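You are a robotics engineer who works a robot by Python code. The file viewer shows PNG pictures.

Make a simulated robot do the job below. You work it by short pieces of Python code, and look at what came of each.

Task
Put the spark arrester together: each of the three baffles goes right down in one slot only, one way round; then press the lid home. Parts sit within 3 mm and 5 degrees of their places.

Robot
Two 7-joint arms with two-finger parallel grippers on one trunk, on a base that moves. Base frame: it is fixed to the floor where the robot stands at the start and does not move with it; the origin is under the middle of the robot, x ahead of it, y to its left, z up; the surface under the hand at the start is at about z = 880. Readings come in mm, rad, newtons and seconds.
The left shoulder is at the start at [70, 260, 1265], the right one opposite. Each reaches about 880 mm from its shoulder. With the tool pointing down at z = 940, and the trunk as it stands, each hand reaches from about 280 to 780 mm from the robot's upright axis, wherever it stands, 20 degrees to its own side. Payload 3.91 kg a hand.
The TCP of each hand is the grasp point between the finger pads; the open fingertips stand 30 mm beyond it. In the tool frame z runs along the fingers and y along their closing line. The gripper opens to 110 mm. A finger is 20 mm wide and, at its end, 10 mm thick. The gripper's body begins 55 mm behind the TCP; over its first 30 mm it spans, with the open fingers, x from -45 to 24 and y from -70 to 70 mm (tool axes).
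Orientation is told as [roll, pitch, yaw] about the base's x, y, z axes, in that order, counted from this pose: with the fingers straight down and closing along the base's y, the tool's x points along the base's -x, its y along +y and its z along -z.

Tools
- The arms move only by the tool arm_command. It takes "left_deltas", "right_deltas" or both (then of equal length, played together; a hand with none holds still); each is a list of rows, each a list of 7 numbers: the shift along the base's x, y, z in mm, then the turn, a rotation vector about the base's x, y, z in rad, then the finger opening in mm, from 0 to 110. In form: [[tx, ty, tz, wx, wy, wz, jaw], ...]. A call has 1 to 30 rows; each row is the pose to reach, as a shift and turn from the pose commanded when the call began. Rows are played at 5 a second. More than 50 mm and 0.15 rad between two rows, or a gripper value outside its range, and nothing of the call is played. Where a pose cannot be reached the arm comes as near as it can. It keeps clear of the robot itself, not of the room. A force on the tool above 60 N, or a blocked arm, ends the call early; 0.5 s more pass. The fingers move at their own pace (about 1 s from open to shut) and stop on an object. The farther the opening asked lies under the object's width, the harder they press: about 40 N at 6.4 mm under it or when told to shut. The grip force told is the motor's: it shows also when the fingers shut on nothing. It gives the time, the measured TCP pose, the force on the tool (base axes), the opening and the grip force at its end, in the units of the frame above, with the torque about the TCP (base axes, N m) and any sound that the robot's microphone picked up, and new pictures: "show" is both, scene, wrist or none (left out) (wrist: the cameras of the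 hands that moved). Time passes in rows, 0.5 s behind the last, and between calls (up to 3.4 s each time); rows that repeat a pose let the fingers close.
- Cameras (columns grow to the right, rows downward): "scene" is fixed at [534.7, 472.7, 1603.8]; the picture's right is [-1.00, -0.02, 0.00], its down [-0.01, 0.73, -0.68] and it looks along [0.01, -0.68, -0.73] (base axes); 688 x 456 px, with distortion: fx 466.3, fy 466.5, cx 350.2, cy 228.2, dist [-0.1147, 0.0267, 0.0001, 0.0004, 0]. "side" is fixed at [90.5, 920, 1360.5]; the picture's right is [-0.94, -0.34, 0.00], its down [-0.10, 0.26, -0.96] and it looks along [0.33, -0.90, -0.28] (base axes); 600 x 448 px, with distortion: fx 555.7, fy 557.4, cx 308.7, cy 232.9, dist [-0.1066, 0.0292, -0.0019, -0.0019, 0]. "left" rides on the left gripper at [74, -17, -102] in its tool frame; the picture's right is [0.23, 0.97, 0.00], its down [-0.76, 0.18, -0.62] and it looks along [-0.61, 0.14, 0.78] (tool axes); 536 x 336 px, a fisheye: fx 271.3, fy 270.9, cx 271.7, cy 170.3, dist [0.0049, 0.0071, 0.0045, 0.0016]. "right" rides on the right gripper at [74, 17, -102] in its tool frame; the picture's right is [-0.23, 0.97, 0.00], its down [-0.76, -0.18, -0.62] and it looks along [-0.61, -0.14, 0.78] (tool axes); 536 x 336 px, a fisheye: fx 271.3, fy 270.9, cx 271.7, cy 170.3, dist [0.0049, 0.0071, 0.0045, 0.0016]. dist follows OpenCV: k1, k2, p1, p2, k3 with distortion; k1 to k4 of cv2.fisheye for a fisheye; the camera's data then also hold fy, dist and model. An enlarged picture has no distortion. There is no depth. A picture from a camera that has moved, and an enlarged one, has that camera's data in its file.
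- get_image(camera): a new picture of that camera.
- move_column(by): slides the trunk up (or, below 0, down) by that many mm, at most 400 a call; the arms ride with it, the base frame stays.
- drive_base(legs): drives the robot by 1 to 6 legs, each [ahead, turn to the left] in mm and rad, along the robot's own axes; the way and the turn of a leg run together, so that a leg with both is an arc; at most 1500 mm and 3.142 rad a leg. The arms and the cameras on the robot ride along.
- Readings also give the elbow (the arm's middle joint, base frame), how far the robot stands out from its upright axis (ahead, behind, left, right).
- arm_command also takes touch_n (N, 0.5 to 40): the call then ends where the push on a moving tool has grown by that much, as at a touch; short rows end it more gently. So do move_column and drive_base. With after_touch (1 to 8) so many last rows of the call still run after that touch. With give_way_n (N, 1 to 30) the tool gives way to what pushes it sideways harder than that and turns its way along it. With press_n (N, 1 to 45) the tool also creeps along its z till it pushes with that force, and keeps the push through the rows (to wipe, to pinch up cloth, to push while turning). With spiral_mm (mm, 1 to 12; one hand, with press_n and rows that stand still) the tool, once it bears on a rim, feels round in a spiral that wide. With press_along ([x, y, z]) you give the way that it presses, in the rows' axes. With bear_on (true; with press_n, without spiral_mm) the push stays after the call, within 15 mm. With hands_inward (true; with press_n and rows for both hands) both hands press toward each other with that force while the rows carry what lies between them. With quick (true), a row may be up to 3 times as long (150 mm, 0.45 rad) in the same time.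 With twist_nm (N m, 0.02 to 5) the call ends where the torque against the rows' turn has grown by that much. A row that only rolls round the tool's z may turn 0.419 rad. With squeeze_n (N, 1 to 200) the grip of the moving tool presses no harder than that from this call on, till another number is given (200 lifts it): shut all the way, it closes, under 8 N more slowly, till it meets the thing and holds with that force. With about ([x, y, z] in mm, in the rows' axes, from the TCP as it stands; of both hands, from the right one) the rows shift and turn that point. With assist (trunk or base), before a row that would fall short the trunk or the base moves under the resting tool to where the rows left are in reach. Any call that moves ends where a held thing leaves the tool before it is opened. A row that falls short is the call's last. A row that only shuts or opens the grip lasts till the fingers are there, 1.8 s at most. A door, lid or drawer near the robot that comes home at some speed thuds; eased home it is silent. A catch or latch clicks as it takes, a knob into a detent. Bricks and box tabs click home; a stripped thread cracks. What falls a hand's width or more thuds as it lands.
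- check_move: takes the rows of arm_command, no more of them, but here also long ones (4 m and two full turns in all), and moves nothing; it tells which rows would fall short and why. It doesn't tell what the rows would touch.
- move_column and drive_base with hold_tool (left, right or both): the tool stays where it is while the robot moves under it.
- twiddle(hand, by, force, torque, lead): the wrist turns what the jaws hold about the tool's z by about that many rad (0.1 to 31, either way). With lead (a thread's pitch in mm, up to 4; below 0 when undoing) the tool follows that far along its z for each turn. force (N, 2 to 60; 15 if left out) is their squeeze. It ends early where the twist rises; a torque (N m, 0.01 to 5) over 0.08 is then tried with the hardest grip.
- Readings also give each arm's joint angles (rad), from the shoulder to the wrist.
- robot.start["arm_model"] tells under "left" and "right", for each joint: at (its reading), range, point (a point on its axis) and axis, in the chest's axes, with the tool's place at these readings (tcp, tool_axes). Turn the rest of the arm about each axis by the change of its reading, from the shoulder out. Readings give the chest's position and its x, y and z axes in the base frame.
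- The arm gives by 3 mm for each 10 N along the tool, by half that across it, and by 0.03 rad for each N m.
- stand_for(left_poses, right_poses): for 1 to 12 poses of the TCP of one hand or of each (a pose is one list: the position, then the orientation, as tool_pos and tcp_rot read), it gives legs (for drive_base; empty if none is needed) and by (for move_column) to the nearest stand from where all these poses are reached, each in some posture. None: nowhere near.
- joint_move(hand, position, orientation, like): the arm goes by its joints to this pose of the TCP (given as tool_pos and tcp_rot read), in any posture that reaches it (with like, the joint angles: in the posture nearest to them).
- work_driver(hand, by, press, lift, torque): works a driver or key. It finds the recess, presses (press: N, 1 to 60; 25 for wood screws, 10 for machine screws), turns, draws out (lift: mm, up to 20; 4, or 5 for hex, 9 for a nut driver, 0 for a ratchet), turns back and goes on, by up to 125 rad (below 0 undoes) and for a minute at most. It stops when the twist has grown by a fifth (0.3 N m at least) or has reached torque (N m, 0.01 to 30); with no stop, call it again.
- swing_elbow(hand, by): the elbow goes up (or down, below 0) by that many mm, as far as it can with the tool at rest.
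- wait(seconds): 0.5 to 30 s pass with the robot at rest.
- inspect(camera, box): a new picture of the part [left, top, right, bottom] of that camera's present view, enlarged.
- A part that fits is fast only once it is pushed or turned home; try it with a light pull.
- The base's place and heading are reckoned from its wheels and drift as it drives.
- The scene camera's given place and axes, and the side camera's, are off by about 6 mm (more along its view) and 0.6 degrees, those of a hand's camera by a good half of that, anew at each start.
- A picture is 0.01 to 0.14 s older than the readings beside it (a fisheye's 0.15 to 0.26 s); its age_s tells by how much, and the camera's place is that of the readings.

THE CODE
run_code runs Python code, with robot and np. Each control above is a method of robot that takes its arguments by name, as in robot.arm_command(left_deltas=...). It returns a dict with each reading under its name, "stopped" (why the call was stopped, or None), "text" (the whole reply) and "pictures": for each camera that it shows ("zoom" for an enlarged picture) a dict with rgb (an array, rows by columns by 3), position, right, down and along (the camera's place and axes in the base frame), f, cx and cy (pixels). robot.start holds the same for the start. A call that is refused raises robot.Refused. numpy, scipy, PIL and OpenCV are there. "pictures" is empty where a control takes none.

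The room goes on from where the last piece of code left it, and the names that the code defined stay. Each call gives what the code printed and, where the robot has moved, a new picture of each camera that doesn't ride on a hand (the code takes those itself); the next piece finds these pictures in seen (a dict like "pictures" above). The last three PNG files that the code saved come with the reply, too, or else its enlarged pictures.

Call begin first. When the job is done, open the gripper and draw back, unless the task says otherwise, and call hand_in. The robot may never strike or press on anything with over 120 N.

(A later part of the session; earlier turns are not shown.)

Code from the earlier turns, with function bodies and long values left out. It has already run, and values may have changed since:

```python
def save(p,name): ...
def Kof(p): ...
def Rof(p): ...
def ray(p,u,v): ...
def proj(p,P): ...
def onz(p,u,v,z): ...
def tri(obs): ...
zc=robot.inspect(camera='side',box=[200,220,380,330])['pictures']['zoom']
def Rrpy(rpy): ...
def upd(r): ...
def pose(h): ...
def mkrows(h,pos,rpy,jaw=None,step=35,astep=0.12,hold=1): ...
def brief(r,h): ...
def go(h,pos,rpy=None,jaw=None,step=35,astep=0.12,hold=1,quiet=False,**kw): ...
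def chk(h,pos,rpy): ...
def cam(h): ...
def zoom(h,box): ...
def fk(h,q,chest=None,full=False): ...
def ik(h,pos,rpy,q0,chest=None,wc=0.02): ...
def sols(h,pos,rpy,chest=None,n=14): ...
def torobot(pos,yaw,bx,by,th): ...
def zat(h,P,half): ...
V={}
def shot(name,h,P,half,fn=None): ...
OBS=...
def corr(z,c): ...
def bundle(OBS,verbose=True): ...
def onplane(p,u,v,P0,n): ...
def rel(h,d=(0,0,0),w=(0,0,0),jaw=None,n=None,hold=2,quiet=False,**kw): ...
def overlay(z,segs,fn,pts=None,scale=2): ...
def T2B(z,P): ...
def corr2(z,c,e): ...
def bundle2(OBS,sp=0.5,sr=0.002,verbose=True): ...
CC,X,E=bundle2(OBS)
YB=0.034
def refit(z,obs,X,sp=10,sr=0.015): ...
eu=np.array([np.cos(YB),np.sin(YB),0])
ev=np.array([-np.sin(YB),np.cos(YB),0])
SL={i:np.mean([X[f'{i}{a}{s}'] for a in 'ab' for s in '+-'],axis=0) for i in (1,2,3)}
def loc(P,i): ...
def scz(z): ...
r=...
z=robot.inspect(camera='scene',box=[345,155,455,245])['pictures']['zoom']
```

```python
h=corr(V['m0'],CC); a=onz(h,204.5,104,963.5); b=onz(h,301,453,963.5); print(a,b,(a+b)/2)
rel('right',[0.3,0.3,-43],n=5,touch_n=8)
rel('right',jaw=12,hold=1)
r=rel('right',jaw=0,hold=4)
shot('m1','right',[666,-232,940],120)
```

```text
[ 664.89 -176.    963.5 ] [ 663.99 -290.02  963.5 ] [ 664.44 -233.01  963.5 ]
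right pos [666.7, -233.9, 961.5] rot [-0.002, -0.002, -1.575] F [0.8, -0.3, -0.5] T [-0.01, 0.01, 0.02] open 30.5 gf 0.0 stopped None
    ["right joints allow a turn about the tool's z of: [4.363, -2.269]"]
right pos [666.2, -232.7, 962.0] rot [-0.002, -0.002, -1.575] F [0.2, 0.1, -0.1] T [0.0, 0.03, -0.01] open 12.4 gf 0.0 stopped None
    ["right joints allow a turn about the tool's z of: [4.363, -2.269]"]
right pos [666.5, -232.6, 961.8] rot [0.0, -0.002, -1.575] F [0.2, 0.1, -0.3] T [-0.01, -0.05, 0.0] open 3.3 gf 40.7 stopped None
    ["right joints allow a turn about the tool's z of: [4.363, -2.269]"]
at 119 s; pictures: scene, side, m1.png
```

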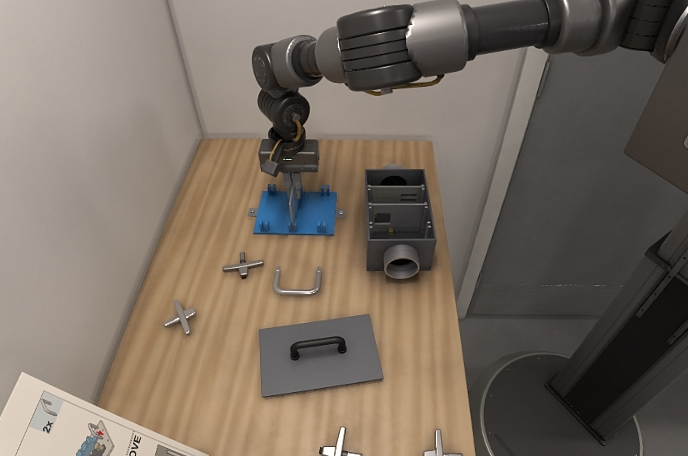

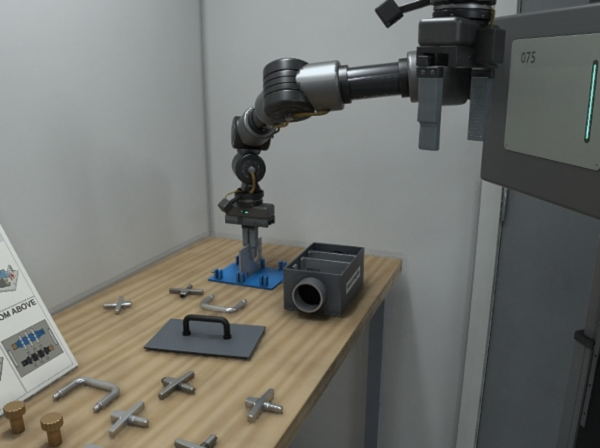

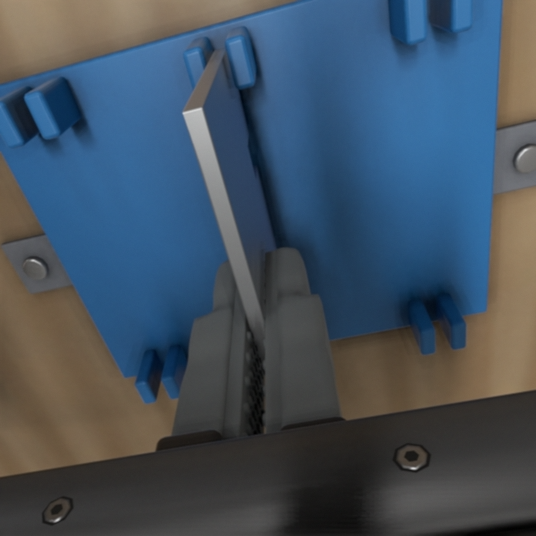

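```python
r=rel('right',[0,0,35],n=5,touch_n=12)
assert not r['stopped']
rel('right',[0,0,75],n=4,hold=1)
T=SL[3]+[0.8,0,0]
chk('right',[*T[:2],1072],[0,-0.002,np.pi+YB])
go('right',[*T[:2],1072],[0,-0.002,np.pi+YB],hold=3)
rel('right',[0,0,-14],n=2,hold=3)
shot('m3','right',[470,-125,970],80)
z=robot.inspect(camera='scene',box=[345,150,455,260])['pictures']['zoom']; save(z,'a.png'); za=z
```

```text
right pos [666.9, -231.8, 997.1] rot [-0.002, -0.002, -1.575] F [-0.1, 0.2, -1.0] T [-0.02, -0.05, -0.01] open 3.3 gf 39.8 stopped None
    ["right joints allow a turn about the tool's z of: [4.363, -2.094]"]
right pos [665.7, -232.3, 1073.1] rot [0.0, -0.002, -1.575] F [-0.3, 0.5, -0.5] T [-0.03, -0.01, 0.02] open 3.3 gf 39.9 stopped None
    ["right joints allow a turn about the tool's z of: [4.538, -1.92]"]
every row is in reach
right pos [455.7, -125.5, 1069.9] rot [0.001, -0.003, -3.104] F [-0.7, 0.0, -0.4] T [0.01, 0.01, -0.01] open 3.3 gf 40.2 stopped None
    ["right joints allow a turn about the tool's z of: [2.793, -2.967]"]
right pos [453.7, -127.1, 1056.3] rot [-0.001, 0.0, -3.101] F [0.2, -0.4, -0.6] T [0.02, -0.01, -0.03] open 3.3 gf 40.2 stopped None
    ["right joints allow a turn about the tool's z of: [2.793, -3.142]"]
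at 126 s; pictures: scene, side, m3.png, a.png
```

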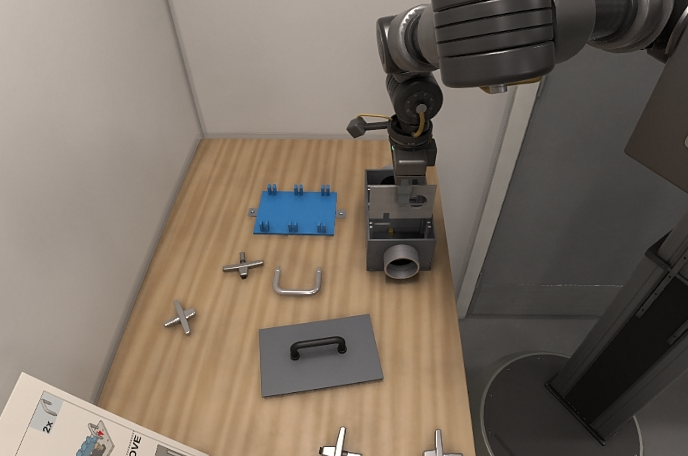

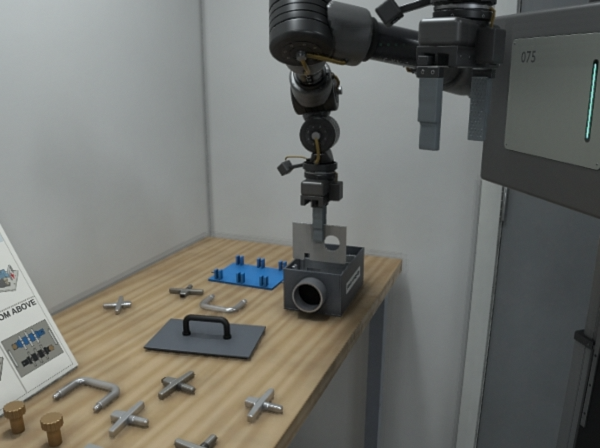

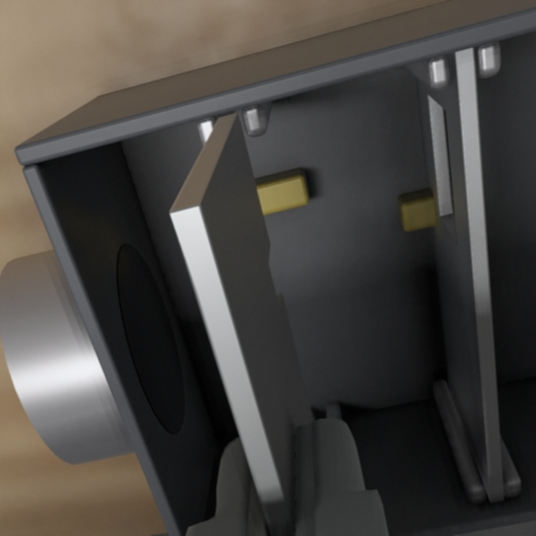

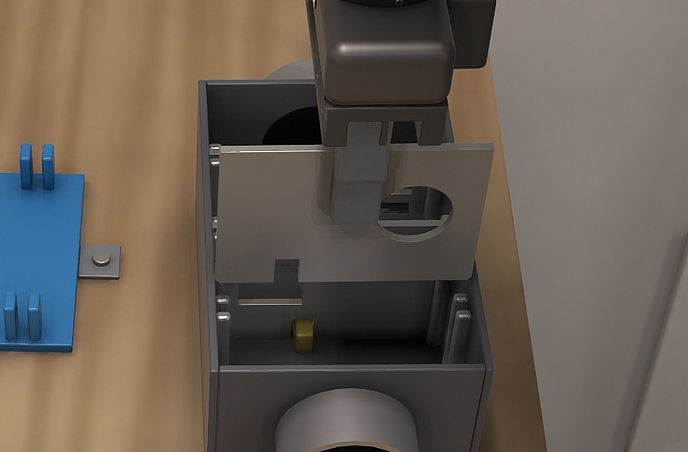

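```python
s=scz(za)
print('check',proj(s,[X['3a+'],X['3b+'],X['3a-'],X['3b-']]))
h=refit(corr(V['m3'],CC),{'3a+':(251,117),'2b+':(438,71),'2a+':(487,58),'2b-':(479,494),'2a-':(514,487)},X,sp=1,sr=0.003)
print('top end',loc(onz(h,185.5,210,1058),3),'top mid',loc(onz(h,273,503,1058),3),'bottom end',loc(onz(h,228,115,982),3), 'rim inner',loc(onz(h,215,115,971.5),3))
print('D',loc(onz(h,15,148,971.5),2))
for uv in [(219,151),(494,149),(215,278),(473,276),(274,282),(299,282)]: print(uv,loc(onplane(s,*uv,SL[3]+1*ev,ev),3))
```

```text
check [[222.44 299.69]
 [223.18 315.87]
 [459.94 295.77]
 [462.47 313.57]]
refit [-0.36  0.31  0.04] [ 0.89  1.01 -1.49] rms 1.0777436526078021
top end [  57.65   -2.34 1058.  ] top mid [  14.87   -2.5  1058.  ] bottom end [ 57.89  -2.08 982.  ] rim inner [ 57.38   1.68 971.5 ]
D [ 61.18  96.35 971.5 ]
(219, 151) [  57.65    1.   1059.85]
(494, 149) [ -56.67    1.   1059.3 ]
(215, 278) [ 57.93   1.   983.78]
(473, 276) [-56.89   1.   983.34]
(274, 282) [ 31.54   1.   980.82]
(299, 282) [ 20.38   1.   980.65]
at 126 s; pictures: none, as the robot has not moved
```

```python
rel('right',[-0.7,1.9,-2],w=[0,0,-0.006],n=2,hold=3)
r=rel('right',[0,0,-11],n=6,hold=3,touch_n=4)
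shot('m4','right',[490,-125,970],60)
z=robot.inspect(camera='scene',box=[345,165,455,255])['pictures']['zoom']; save(z,'a.png'); za=z
```

```text
right pos [452.5, -123.9, 1054.0] rot [0.0, -0.002, -3.11] F [-0.2, 0.4, -0.7] T [0.04, 0.01, 0.01] open 3.3 gf 40.2 stopped None
    ["right joints allow a turn about the tool's z of: [2.793, -3.142]"]
right pos [453.2, -124.9, 1043.3] rot [0.001, -0.005, -3.111] F [-2.6, -0.2, -0.4] T [0.04, 0.14, -0.02] open 3.3 gf 39.5 stopped None
    ["right joints allow a turn about the tool's z of: [2.793, -3.142]"]
at 130 s; pictures: scene, side, m4.png, a.png
```

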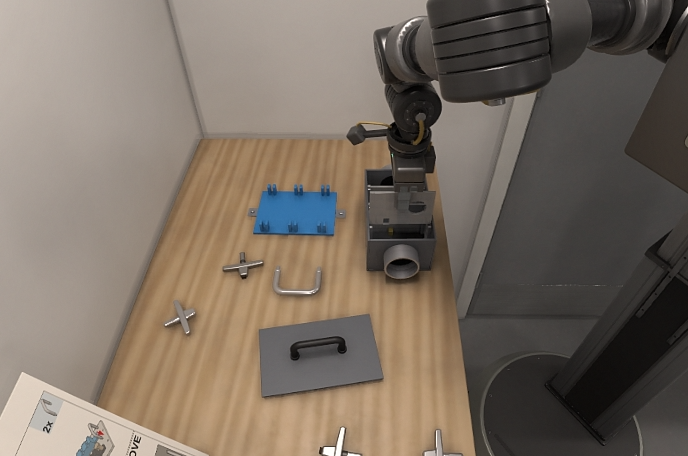

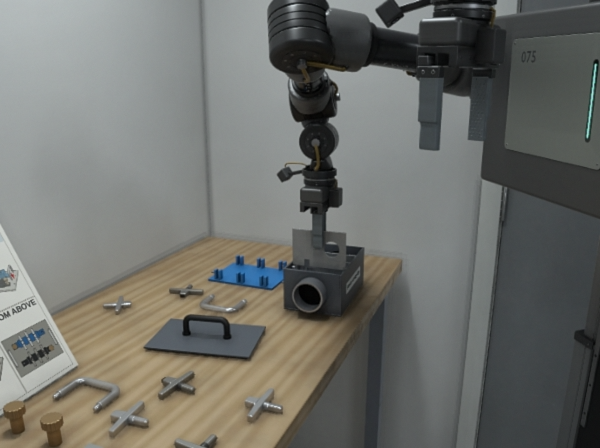

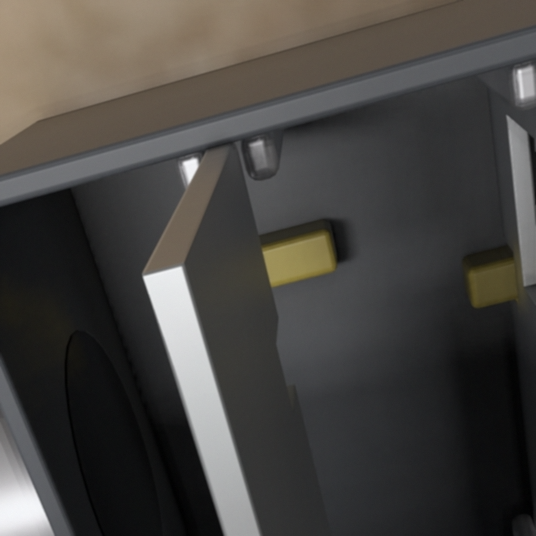

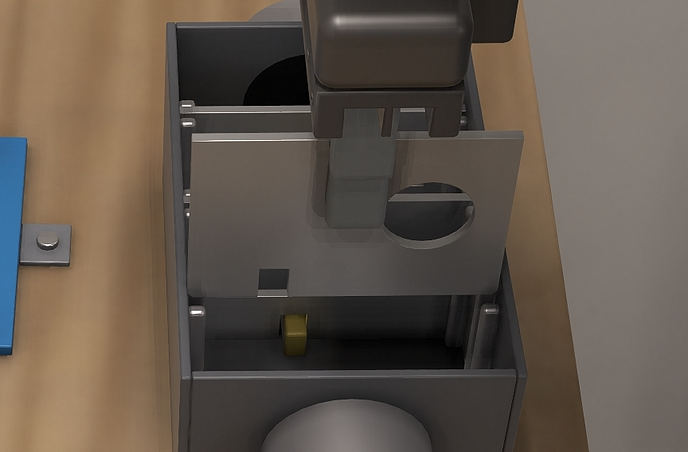

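```python
rel('right',[-0.9,0,0],n=1,hold=3)
r=rel('right',[0,0,-16],n=8,hold=3,touch_n=4)
if not r['stopped']: r=rel('right',[0,0,-40],n=10,hold=2,touch_n=5)
if not r['stopped']: r=rel('right',[0,0,-31],n=18,hold=2,touch_n=5)
shot('m6','right',[490,-125,960],70)
z=robot.inspect(camera='scene',box=[345,165,455,255])['pictures']['zoom']; save(z,'a.png'); za=z
```

```text
right pos [454.1, -125.0, 1043.3] rot [0.001, -0.003, -3.111] F [-1.4, -0.6, -1.9] T [-0.03, 0.11, -0.03] open 3.3 gf 40.1 stopped None
    ["right joints allow a turn about the tool's z of: [2.793, -3.142]"]
right pos [452.5, -123.8, 1027.5] rot [0.001, -0.001, -3.111] F [0.3, -0.7, -1.5] T [0.01, 0.0, 0.01] open 3.3 gf 40.3 stopped None
    ["right joints allow a turn about the tool's z of: [2.793, -3.142]"]
right pos [453.2, -123.4, 986.9] rot [0.001, -0.001, -3.111] F [0.1, -0.2, -1.4] T [-0.01, 0.01, 0.01] open 3.3 gf 39.6 stopped None
    ["right joints allow a turn about the tool's z of: [2.793, -3.142]"]
right pos [453.4, -123.9, 963.4] rot [-0.002, -0.002, -3.112] F [-0.6, 0.0, -0.1] T [-0.01, 0.11, 0.03] open 3.3 gf 39.6 stopped stopped in row 17 (right hand): the force on the tool changed by as much as was asked; the commanded pose now lies on the row's line, as far along as the tool got
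    ["right joints allow a turn about the tool's z of: [2.793, -3.316]", "stopped in row 17 (right hand): the force on the tool changed by as much as was asked; the commanded pose now lies on the row's line, as far along as the tool got"]
at 139 s; pictures: scene, side, m6.png, a.png
```

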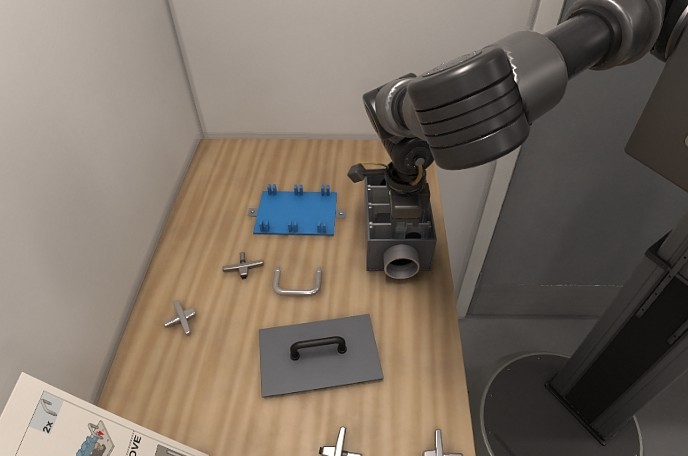

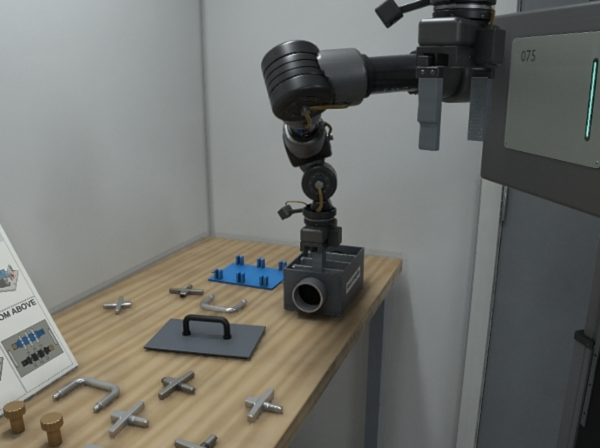

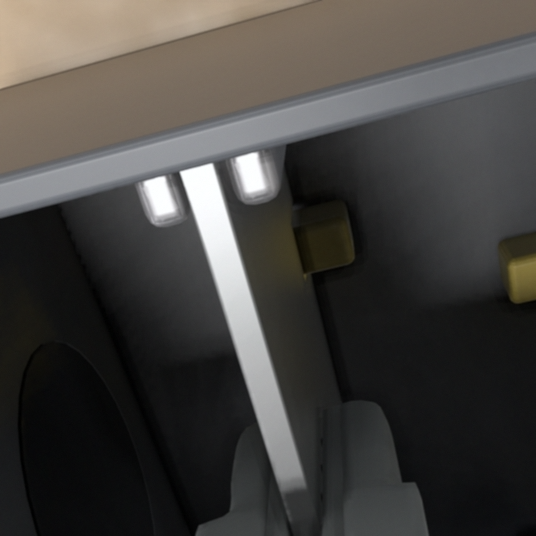

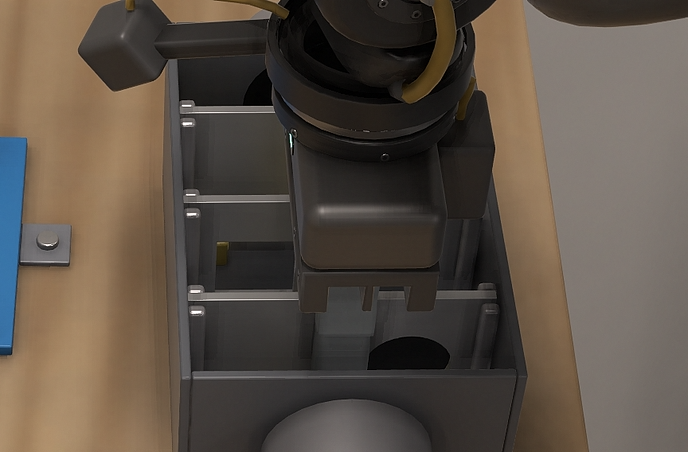

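```python
rel('right',jaw=20,hold=3)
rel('right',[0,0,45],n=5,hold=0,touch_n=6)
rel('right',[0,0,45],hold=1,jaw=110)
go('right',[455,-190,1100],[0,0,np.pi/2+YB],hold=3); shot('b4','right',[454,-176,965],130)
go('right',[455,-165,1100],[0,0,np.pi+YB],hold=0,quiet=True)
go('right',[440,-160,1100],[0,0,-np.pi/2+YB],hold=3); shot('b5','right',[454,-176,965],130)
z=robot.inspect(camera='side',box=[130,300,280,375])['pictures']['zoom']; save(z,'a.png'); zl=z
chk('right',[594,110,1050],[0,0,np.pi+0.18])
```

```text
right pos [453.5, -123.9, 963.2] rot [-0.002, -0.004, -3.112] F [0.5, 0.1, 0.3] T [0.01, 0.01, -0.04] open 20.4 gf 0.2 stopped None
    ["right joints allow a turn about the tool's z of: [2.793, -3.316]"]
right pos [452.7, -124.2, 1007.0] rot [-0.002, -0.004, -3.112] F [0.0, 0.0, 0.8] T [0.04, -0.01, 0.0] open 20.4 gf 0.0 stopped None
    ["right joints allow a turn about the tool's z of: [2.793, -3.142]"]
right pos [453.2, -123.7, 1051.6] rot [0.002, 0.001, -3.111] F [0.4, 0.4, 0.0] T [0.01, -0.01, 0.01] open 109.4 gf 0.1 stopped None
    ["right joints allow a turn about the tool's z of: [2.793, -3.142]"]
right pos [455.2, -188.1, 1099.4] rot [-0.006, -0.001, 1.604] F [-0.4, 0.8, -0.5] T [0.02, -0.03, 0.0] open 109.4 gf 0.1 stopped None
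    ["right joints allow a turn about the tool's z of: [1.571, -4.363]"]
right pos [439.5, -161.3, 1099.5] rot [0.002, -0.004, -1.538] F [-0.5, 0.6, 0.3] T [0.04, 0.01, -0.01] open 109.4 gf 0.1 stopped None
    ["right joints allow a turn about the tool's z of: [4.538, -1.222]"]
every row is in reach
at 154 s; pictures: scene, side, b4.png, b5.png, a.png
```

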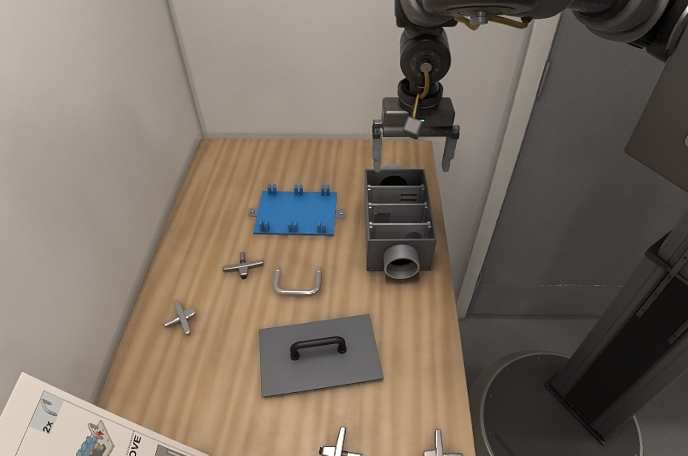

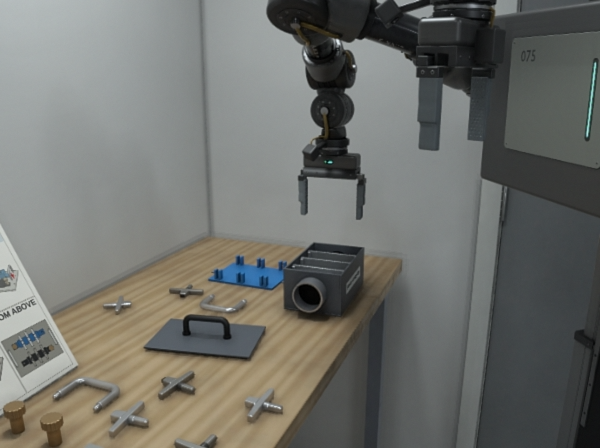

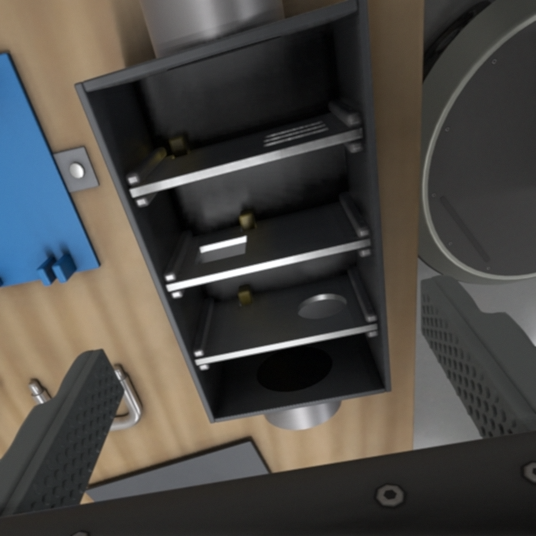

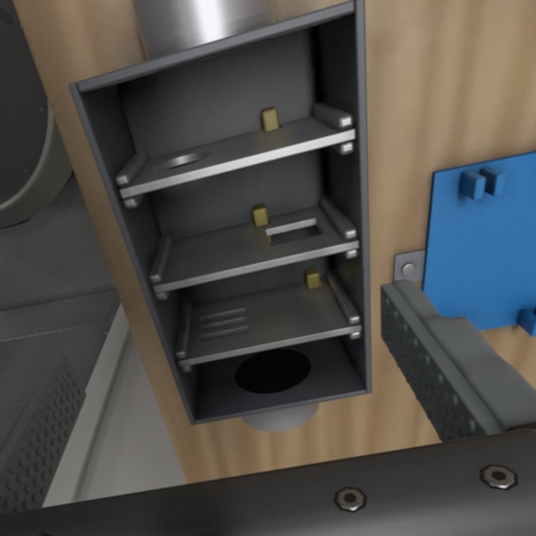

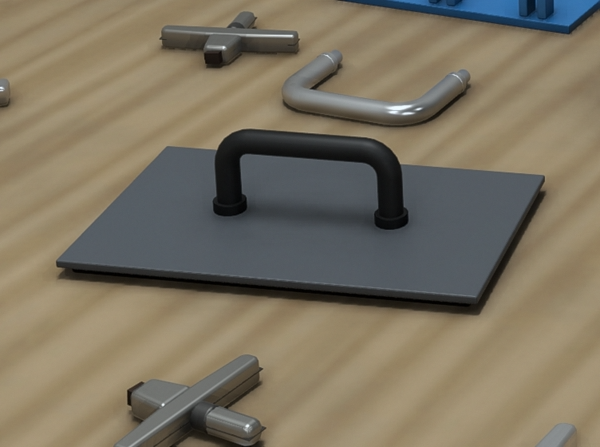

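```python
go('right',[585,90,1070],[0,0,-np.pi/2+0.18],hold=3); shot('l0','right',[590,108,900],125)
go('right',[615,108,1060],[0,0,np.pi+0.18],hold=3); shot('l1','right',[590,108,900],125)
chk('right',[600,95,1070],[0,0,np.pi/2+0.18])
go('right',[600,95,1070],[0,0,np.pi/2+0.18],hold=3); shot('l2','right',[590,108,900],125)
```

```text
right pos [585.4, 91.2, 1071.5] rot [0.003, 0.003, -1.396] F [0.0, -0.7, 0.6] T [-0.03, -0.02, -0.04] open 109.4 gf 0.1 stopped None
    ["right joints allow a turn about the tool's z of: [3.84, -2.443]"]
right pos [613.9, 108.0, 1060.1] rot [0.001, -0.002, -2.951] F [-0.3, 0.3, 0.8] T [0.0, 0.02, 0.01] open 109.4 gf 0.2 stopped None
    ["right joints allow a turn about the tool's z of: [2.094, -4.189]"]
every row is in reach
right pos [601.6, 94.9, 1069.4] rot [-0.003, 0.001, 1.748] F [-0.5, 0.3, -0.5] T [-0.01, 0.0, -0.03] open 109.4 gf 0.1 stopped None
    ["right joints allow a turn about the tool's z of: [0.698, -5.585]"]
at 164 s; pictures: scene, side, l0.png, l1.png, l2.png
```

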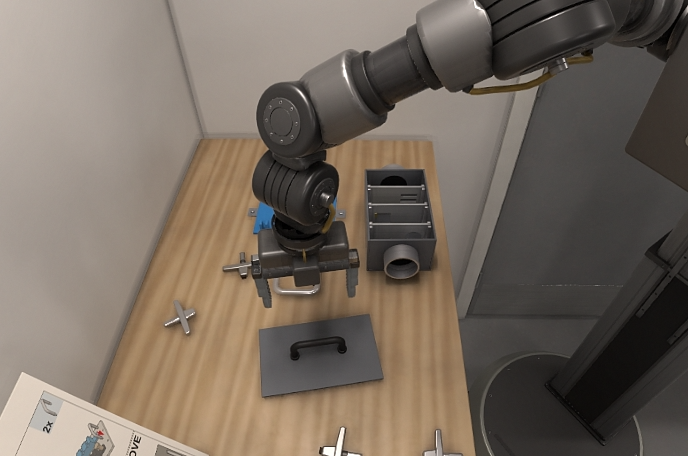

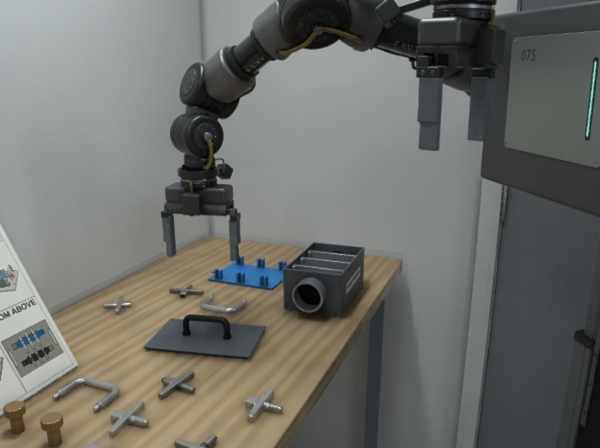

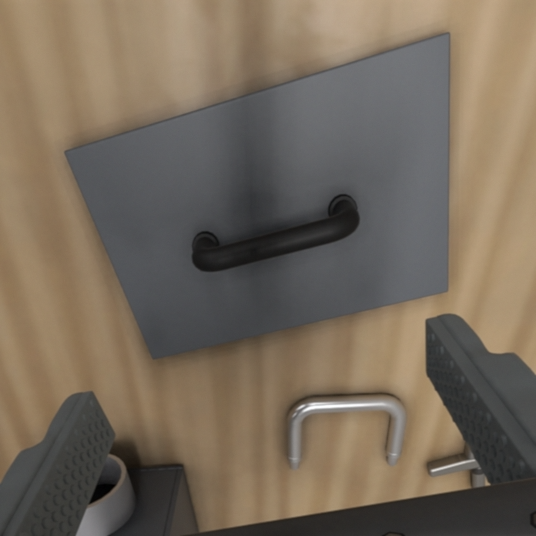

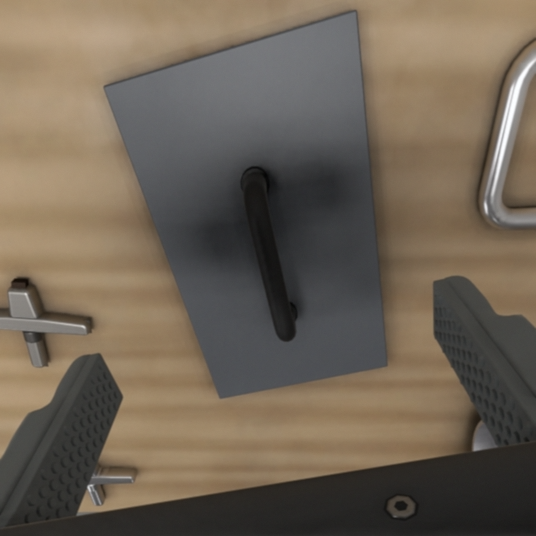

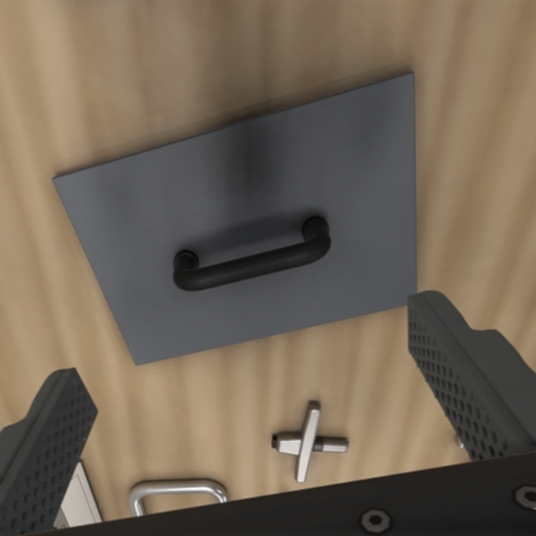

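```python
OBS['l0']={'L-+':(65,152),'L++':(450,33),'L+-':(448,292),'L--':(154,359)}
OBS['l1']={'L++':(104,87),'L+-':(357,11),'L--':(387,366),'L-+':(220,398)}
OBS['l2']={'L+-':(53,179),'L--':(414,72),'L++':(136,365)}
OBS['b4']={'A':(75,84),'C':(391,391),'D':(211,423),'S-':(77,171),'1a+':(133,179),'1b+':(142,202),'2a+':(170,277),'2b+':(177,294),'3a+':(199,353),'3b+':(205,367)}
OBS['b5']={'C':(69,85),'A':(372,393),'B':(193,425),'S-':(408,269),'3b+':(345,122),'3a+':(346,148),'2b+':(351,234),'2a+':(352,254),'3b-':(123,180),'3a-':(131,203)}
CC2,X2,E2=bundle2(OBS,verbose=False); print(CC2[:3],CC2[3:]*1000)
for k in ['A','B','C','D','L++','L+-','L--','L-+']: print(k,X2[k])
LC=np.mean([X2[k] for k in ['L++','L+-','L--','L-+']],axis=0); e=(X2['L++']+X2['L+-']-X2['L-+']-X2['L--'])/2; f=(X2['L++']-X2['L+-']+X2['L-+']-X2['L--'])/2
YL=np.arctan2(e[1],e[0]); print('lid',LC,np.linalg.norm(e),np.linalg.norm(f),YL,np.arctan2(-f[0],f[1]))
BC=np.mean([X2[k] for k in 'ABCD'],axis=0); e2=(X2['C']+X2['D']-X2['A']-X2['B'])/2; f2=(X2['A']+X2['D']-X2['C']-X2['B'])/2
print('box',BC,np.linalg.norm(e2),np.linalg.norm(f2),np.arctan2(-e2[0],e2[1]),np.arctan2(f2[1],f2[0]))
n=np.array([-np.sin(YL),np.cos(YL),0]); eh=np.array([np.cos(YL),np.sin(YL),0])
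for v,uvs in {'l0':[(277,245),(205,243),(343,207)],'l2':[(253,266),(186,262),(315,228)]}.items():
    z=corr2(V[v],CC2,E2[v]); print(v,[(round((onplane(z,*uv,LC,n)-LC)@eh,1),round(onplane(z,*uv,LC,n)[2],1)) for uv in uvs])
# handle height from the side view, relative to the lid top
sl=refit(zl,{'L++':(56,263),'L+-':(167,146),'L--':(544,175),'L-+':(477,298)},X2,sp=15)
for uv in [(310,132),(310,160),(230,207),(391,220)]: P=onplane(sl,*uv,LC,n); print(uv,round((P-LC)@eh,1),round(P[2],1))
```

```text
[2.81 1.82 0.18] [-0.98  0.82  0.2 ]
A [ 518.67 -272.27  968.95]
B [ 395.49 -276.29  967.04]
C [389.73 -79.53 967.95]
D [510.13 -82.63 976.62]
L++ [680.11 184.38 882.48]
L+- [703.04  62.16 883.41]
L-- [509.42  25.09 881.02]
L-+ [485.24 147.72 879.55]
lid [594.45 104.84 881.61] 197.7308427427014 124.67668712905898 0.187565621032358 0.1900326193244843
box [ 453.51 -177.68  970.14] 193.3765654152838 121.90164793357278 0.037008297082987265 0.003777528871079797
l0 [(np.float64(1.5), np.float64(919.6)), (np.float64(-41.6), np.float64(875.3)), (np.float64(41.8), np.float64(877.1))]
l2 [(np.float64(-1.0), np.float64(917.7)), (np.float64(41.1), np.float64(882.1)), (np.float64(-40.0), np.float64(879.1))]
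refit [ -9.92   1.51 -12.66] [ -0.86 -13.97   4.35] rms 0.6030613466369087
(310, 132) -2.6 925.6
(310, 160) -1.7 911.2
(230, 207) 40.2 884.0
(391, 220) -39.9 882.8
at 164 s; pictures: none, as the robot has not moved
```

```python
go('right',[594.4,104.8,1040],[0,0,np.pi+YL],jaw=45,hold=3)
go('right',[594.4,104.8,985],[0,0,np.pi+YL],step=15,hold=3)
shot('l3','right',[594,105,890],165)
z=robot.inspect(camera='side',box=[130,260,280,375])['pictures']['zoom']; save(z,'a.png')
```

```text
right pos [593.6, 105.6, 1040.1] rot [-0.002, 0.002, -2.959] F [-0.6, 0.9, -0.6] T [0.03, 0.0, 0.02] open 44.9 gf 0.0 stopped None
    ["right joints allow a turn about the tool's z of: [2.269, -4.014]"]
right pos [595.6, 102.9, 985.3] rot [0.005, -0.004, -2.951] F [0.0, 0.6, -0.7] T [-0.01, -0.04, -0.01] open 44.9 gf 0.0 stopped None
    ["right joints allow a turn about the tool's z of: [2.094, -4.189]"]
at 169 s; pictures: scene, side, l3.png, a.png
```

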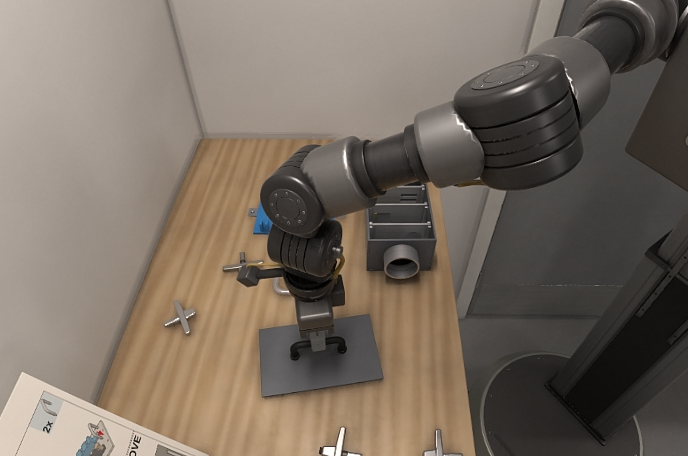

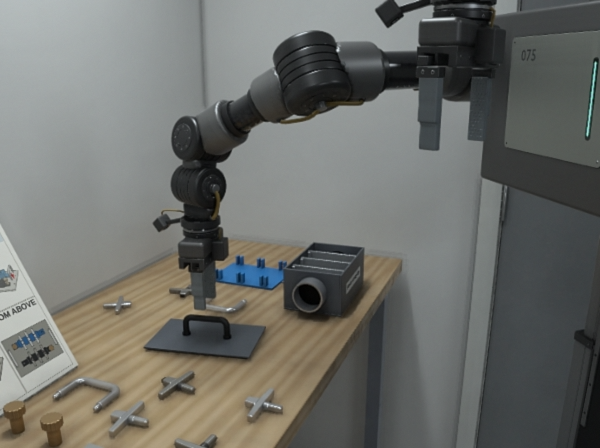

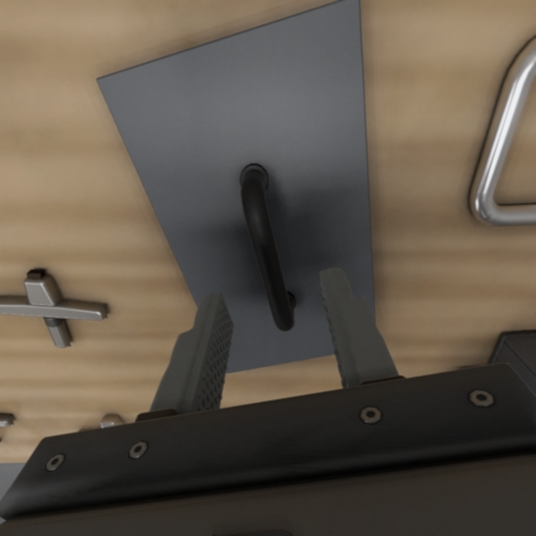

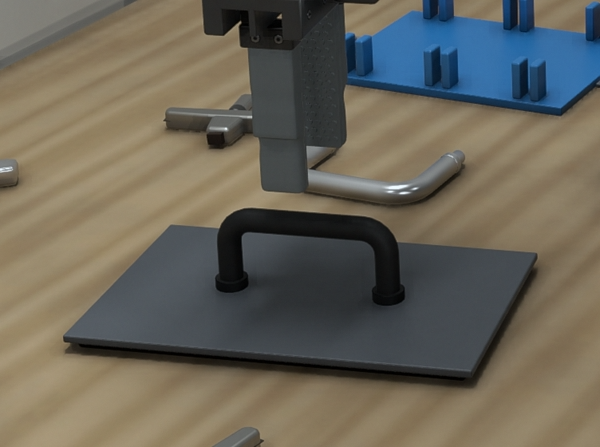

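```python
sl=refit(z,{'L++':(63,337),'L+-':(171,224),'L--':(537,253),'L-+':(471,373)},X2,sp=15)
for uv,off in [((284,192),31),((325,149),-24),((308,210),0),((308,236),0)]: P=onplane(sl,*uv,LC+off*n,n); print(uv,round((P-LC)@eh,1),round(P[2],1))
OBS['l3']={'L++':(97,79)}
h=corr(V['l3'],CC2)
for zz in (882,885,888): print(zz,onz(h,97,79,zz),onz(h,255,178,zz+3),onz(h,286,301,zz+3),onz(h,267,260,zz+37))
```

```text
refit [-10.53   0.17 -11.57] [ -1.06 -11.24   6.8 ] rms 0.473255294071923
(284, 192) -2.7 949.0
(325, 149) -3.2 948.0
(308, 210) -1.8 926.0
(308, 236) -0.9 912.2
882 [679.73 184.77 882.  ] [634.19 111.7  885.  ] [554.6   95.83 885.  ] [600.56 106.3  919.  ]
885 [679.64 183.53 885.  ] [634.78 111.53 888.  ] [556.37  95.89 888.  ] [601.86 106.18 922.  ]
888 [679.56 182.29 888.  ] [635.37 111.35 891.  ] [558.14  95.95 891.  ] [603.17 106.07 925.  ]
at 169 s; pictures: none, as the robot has not moved
```

```python
rel('right',[1,1.2,-51],w=[0.003,-0.003,-0.002],n=6,touch_n=8)
rel('right',jaw=24,hold=2)
r=rel('right',jaw=0,hold=5,squeeze_n=200)
G=(np.array(r['right_tool_pos']),np.array(r['right_tcp_rot']))
shot('l4','right',[594,105,890],165)
z=robot.inspect(camera='side',box=[130,260,280,375])['pictures']['zoom']; save(z,'a.png')
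```

```text
right pos [595.2, 105.2, 933.5] rot [0.002, 0.002, -2.957] F [0.8, -0.2, -0.6] T [-0.01, 0.0, 0.01] open 44.9 gf 0.0 stopped None
    ["right joints allow a turn about the tool's z of: [2.094, -4.363]"]
right pos [595.3, 105.2, 933.3] rot [0.002, 0.002, -2.957] F [0.8, 0.1, 0.3] T [0.01, 0.04, 0.0] open 24.3 gf 0.0 stopped None
    ["right joints allow a turn about the tool's z of: [2.094, -4.363]"]
right pos [597.0, 103.5, 934.1] rot [0.002, 0.002, -2.957] F [-0.6, -0.2, -0.2] T [0.07, -0.25, 0.03] open 11.2 gf 39.7 stopped None
    ["right joints allow a turn about the tool's z of: [2.094, -4.363]"]
at 174 s; pictures: scene, side, l4.png, a.png
```

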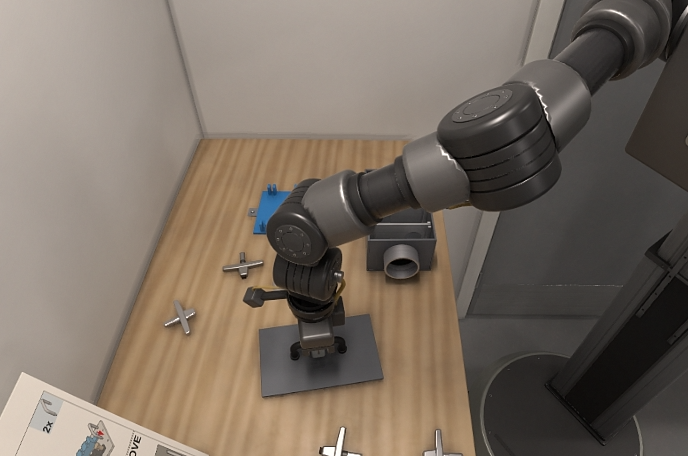

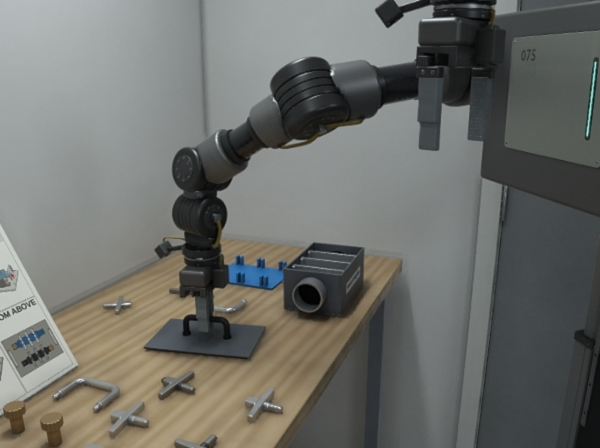

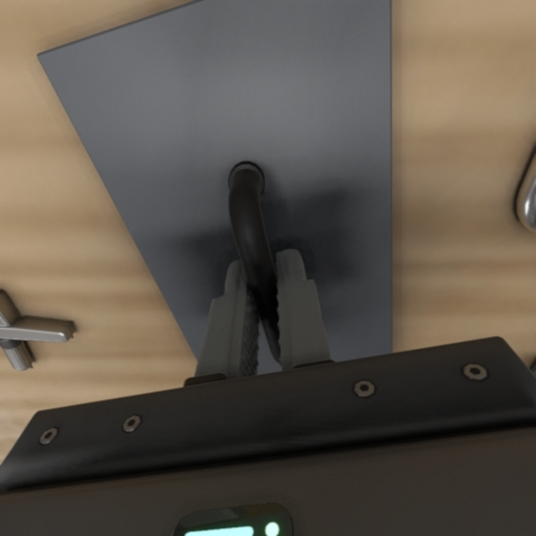

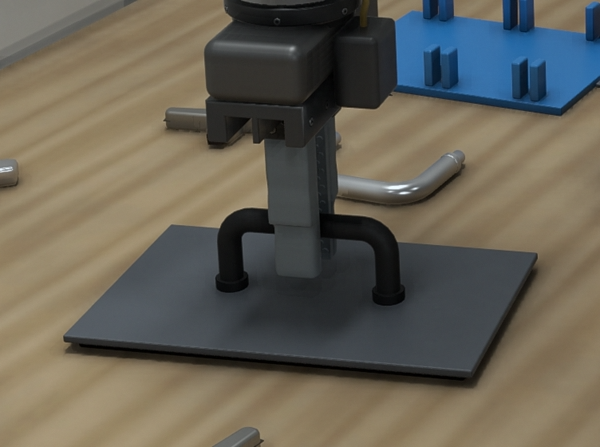

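```python
rel('right',[0,0,30],n=4,hold=3)
shot('l5','right',[594,105,920],165)
rel('right',[0,0,105],n=4,hold=1)
BC=np.array([454.1,-176.0])
tgt=[0.002,0.002,-np.pi/2+YB-0.003]
chk('right',[*BC,1070],tgt)
go('right',[*BC,1070],tgt,step=20,astep=0.08,hold=3)
rel('right',[0,0,-32],n=4,hold=3,touch_n=4)
z=robot.inspect(camera='scene',box=[345,150,455,270])['pictures']['zoom']; save(z,'a.png'); za=z
z=robot.inspect(camera='side',box=[265,215,385,305])['pictures']['zoom']; save(z,'b.png'); zb=z
shot('l6','right',[454,-150,990],165)
```

```text
right pos [596.1, 106.3, 964.9] rot [0.002, 0.002, -2.957] F [-0.2, -0.3, -3.5] T [0.01, 0.01, 0.02] open 11.2 gf 40.4 stopped None
    ["right joints allow a turn about the tool's z of: [2.094, -4.363]"]
right pos [594.4, 104.3, 1070.7] rot [0.002, 0.002, -2.957] F [0.3, -0.1, -2.5] T [-0.06, 0.02, 0.02] open 11.2 gf 40.2 stopped None
    ["right joints allow a turn about the tool's z of: [2.269, -4.014]"]
every row is in reach
right pos [455.7, -175.6, 1069.1] rot [-0.003, 0.005, -1.542] F [0.3, 0.2, -3.0] T [0.01, -0.02, 0.0] open 11.2 gf 39.6 stopped None
    ["right joints allow a turn about the tool's z of: [4.538, -1.222]"]
right pos [455.8, -175.6, 1037.1] rot [-0.003, 0.005, -1.542] F [-0.3, 0.5, -2.7] T [-0.01, 0.0, -0.02] open 11.2 gf 40.2 stopped None
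    ["right joints allow a turn about the tool's z of: [4.538, -1.396]"]
at 185 s; pictures: scene, side, a.png, b.png, l6.png
```

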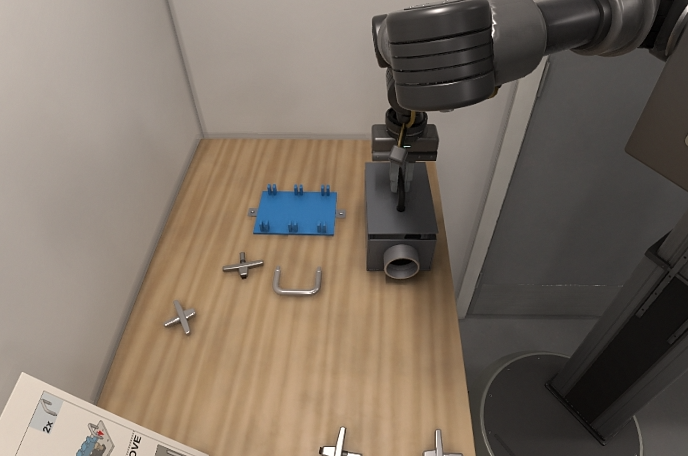

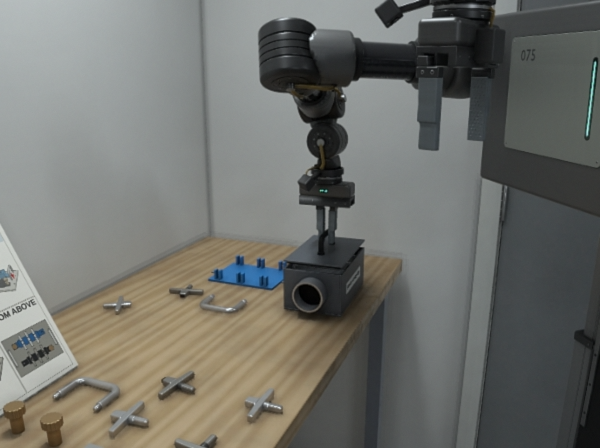

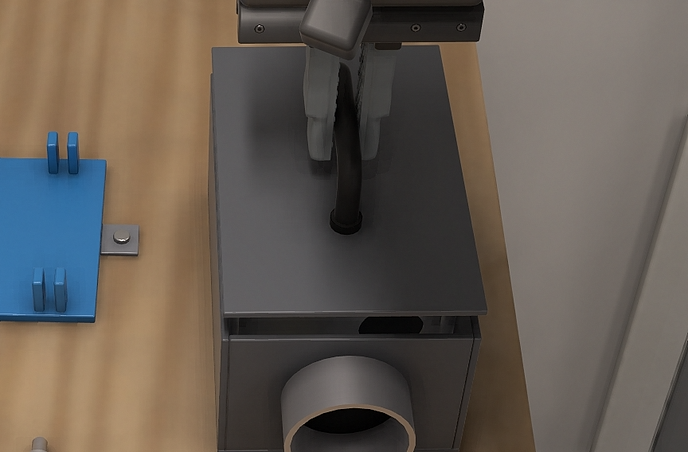

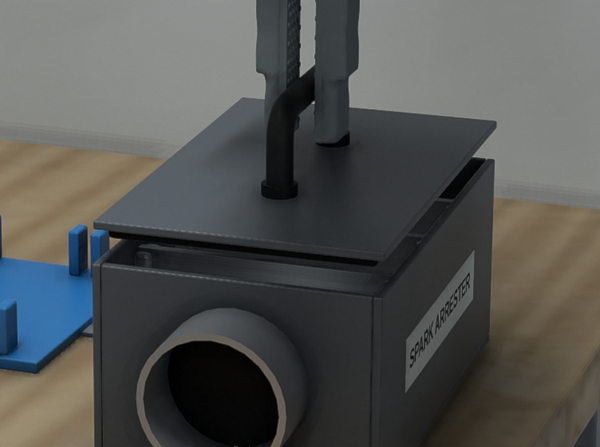

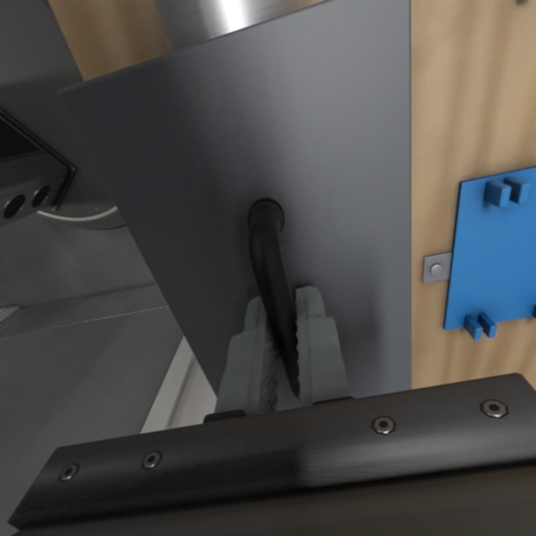

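```python
B0=np.array([454.1,-176.0,971.]); BX={'A':B0+61*eu-97*ev,'B':B0-61*eu-97*ev,'C':B0-61*eu+97*ev,'D':B0+61*eu+97*ev}
def bl(P): d=np.array(P)-B0; return np.array([d@eu,d@ev,d[2]])
def rez(z_from,uv,z_to):  # pixel of one enlargement in another one of the same camera
    return ((uv[0]-z_from['cx'])/z_from['f']*z_to['f']+z_to['cx'],(uv[1]-z_from['cy'])/z_from['f']*z_to['f']+z_to['cy'])
zs1=robot.inspect(camera='scene',box=[345,145,455,235])['pictures']['zoom']
XX=dict(BX); XX['S-']=X['S-']
s1=refit(za,{'A':rez(zs1,(166,123),za),'B':rez(zs1,(466,122),za),'D':(221,337),'C':(480,335)},XX,sp=15)
s2=refit(zb,{'A':rez(zc,(380,114.5),zb),'B':(495,159),'C':(382,297),'D':(92,264)},XX,sp=15)
LP={}
for k,a,b in [('A',(211,47),(243,98)),('B',(438,45),(496,121)),('C',(486,311),(384,250)),('D',(223,313),(94,222))]:
    P,res=tri([(s1,*a),(s2,*b)]); LP[k]=bl(P); print(k,LP[k],res)
print('mean',np.mean(list(LP.values()),axis=0))
z=robot.inspect(camera='scene',box=[360,222,445,250])['pictures']['zoom']; save(z,'a.png'); z1=z
z=robot.inspect(camera='side',box=[275,245,375,290])['pictures']['zoom']; save(z,'b.png'); z2=z
```

```text
refit [-13.4    0.13 -22.01] [-4.85 -5.33 16.06] rms 0.6466715371735515
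refit [ -6.81 -21.22 -15.8 ] [-5.94 -4.45 13.37] rms 0.7542469894954889
A [ 61.44 -97.08  18.12] [0.2 0.2]
B [-60.72 -97.06  18.44] [0.2 0.2]
C [-61.53  98.64  19.68] [0.9 0.9]
D [60.21 98.52 18.55] [0.4 0.4]
mean [-0.15  0.75 18.7 ]
at 185 s; pictures: a.png, b.png
```

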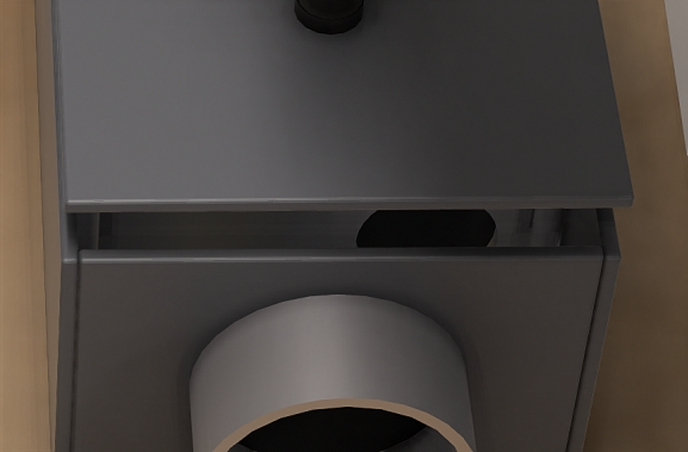

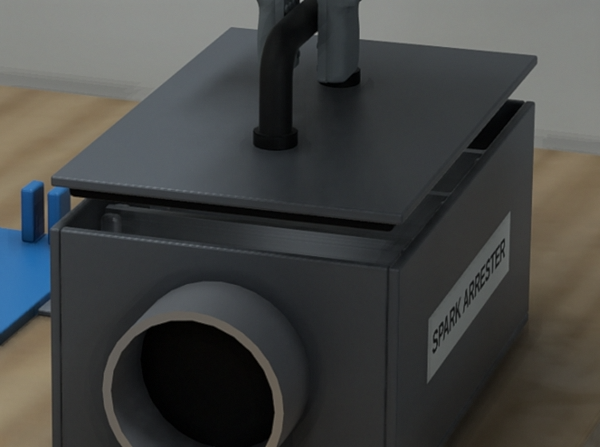

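```python
rel('right',[0.1,-0.5,-5],w=[0,0,-0.004],n=3,hold=3,touch_n=4)
r=rel('right',[0,0,-14],n=14,hold=2,touch_n=5)
z=robot.inspect(camera='scene',box=[345,150,455,270])['pictures']['zoom']; save(z,'a.png')
z=robot.inspect(camera='side',box=[265,215,385,305])['pictures']['zoom']; save(z,'b.png')
```

```text
right pos [454.9, -175.6, 1031.9] rot [-0.003, 0.005, -1.542] F [-0.1, 0.0, -2.6] T [0.01, 0.0, -0.01] open 11.2 gf 39.7 stopped None
    ["right joints allow a turn about the tool's z of: [4.538, -1.396]"]
right pos [455.4, -175.2, 1023.0] rot [-0.002, 0.006, -1.54] F [0.4, 0.0, -2.9] T [0.0, -0.01, -0.02] open 11.2 gf 40.3 stopped stopped in row 12 (right hand): the force on the tool changed by as much as was asked; the commanded pose now lies on the row's line, as far along as the tool got
    ["right joints allow a turn about the tool's z of: [4.538, -1.396]", "stopped in row 12 (right hand): the force on the tool changed by as much as was asked; the commanded pose now lies on the row's line, as far along as the tool got"]
at 189 s; pictures: scene, side, a.png, b.png
```

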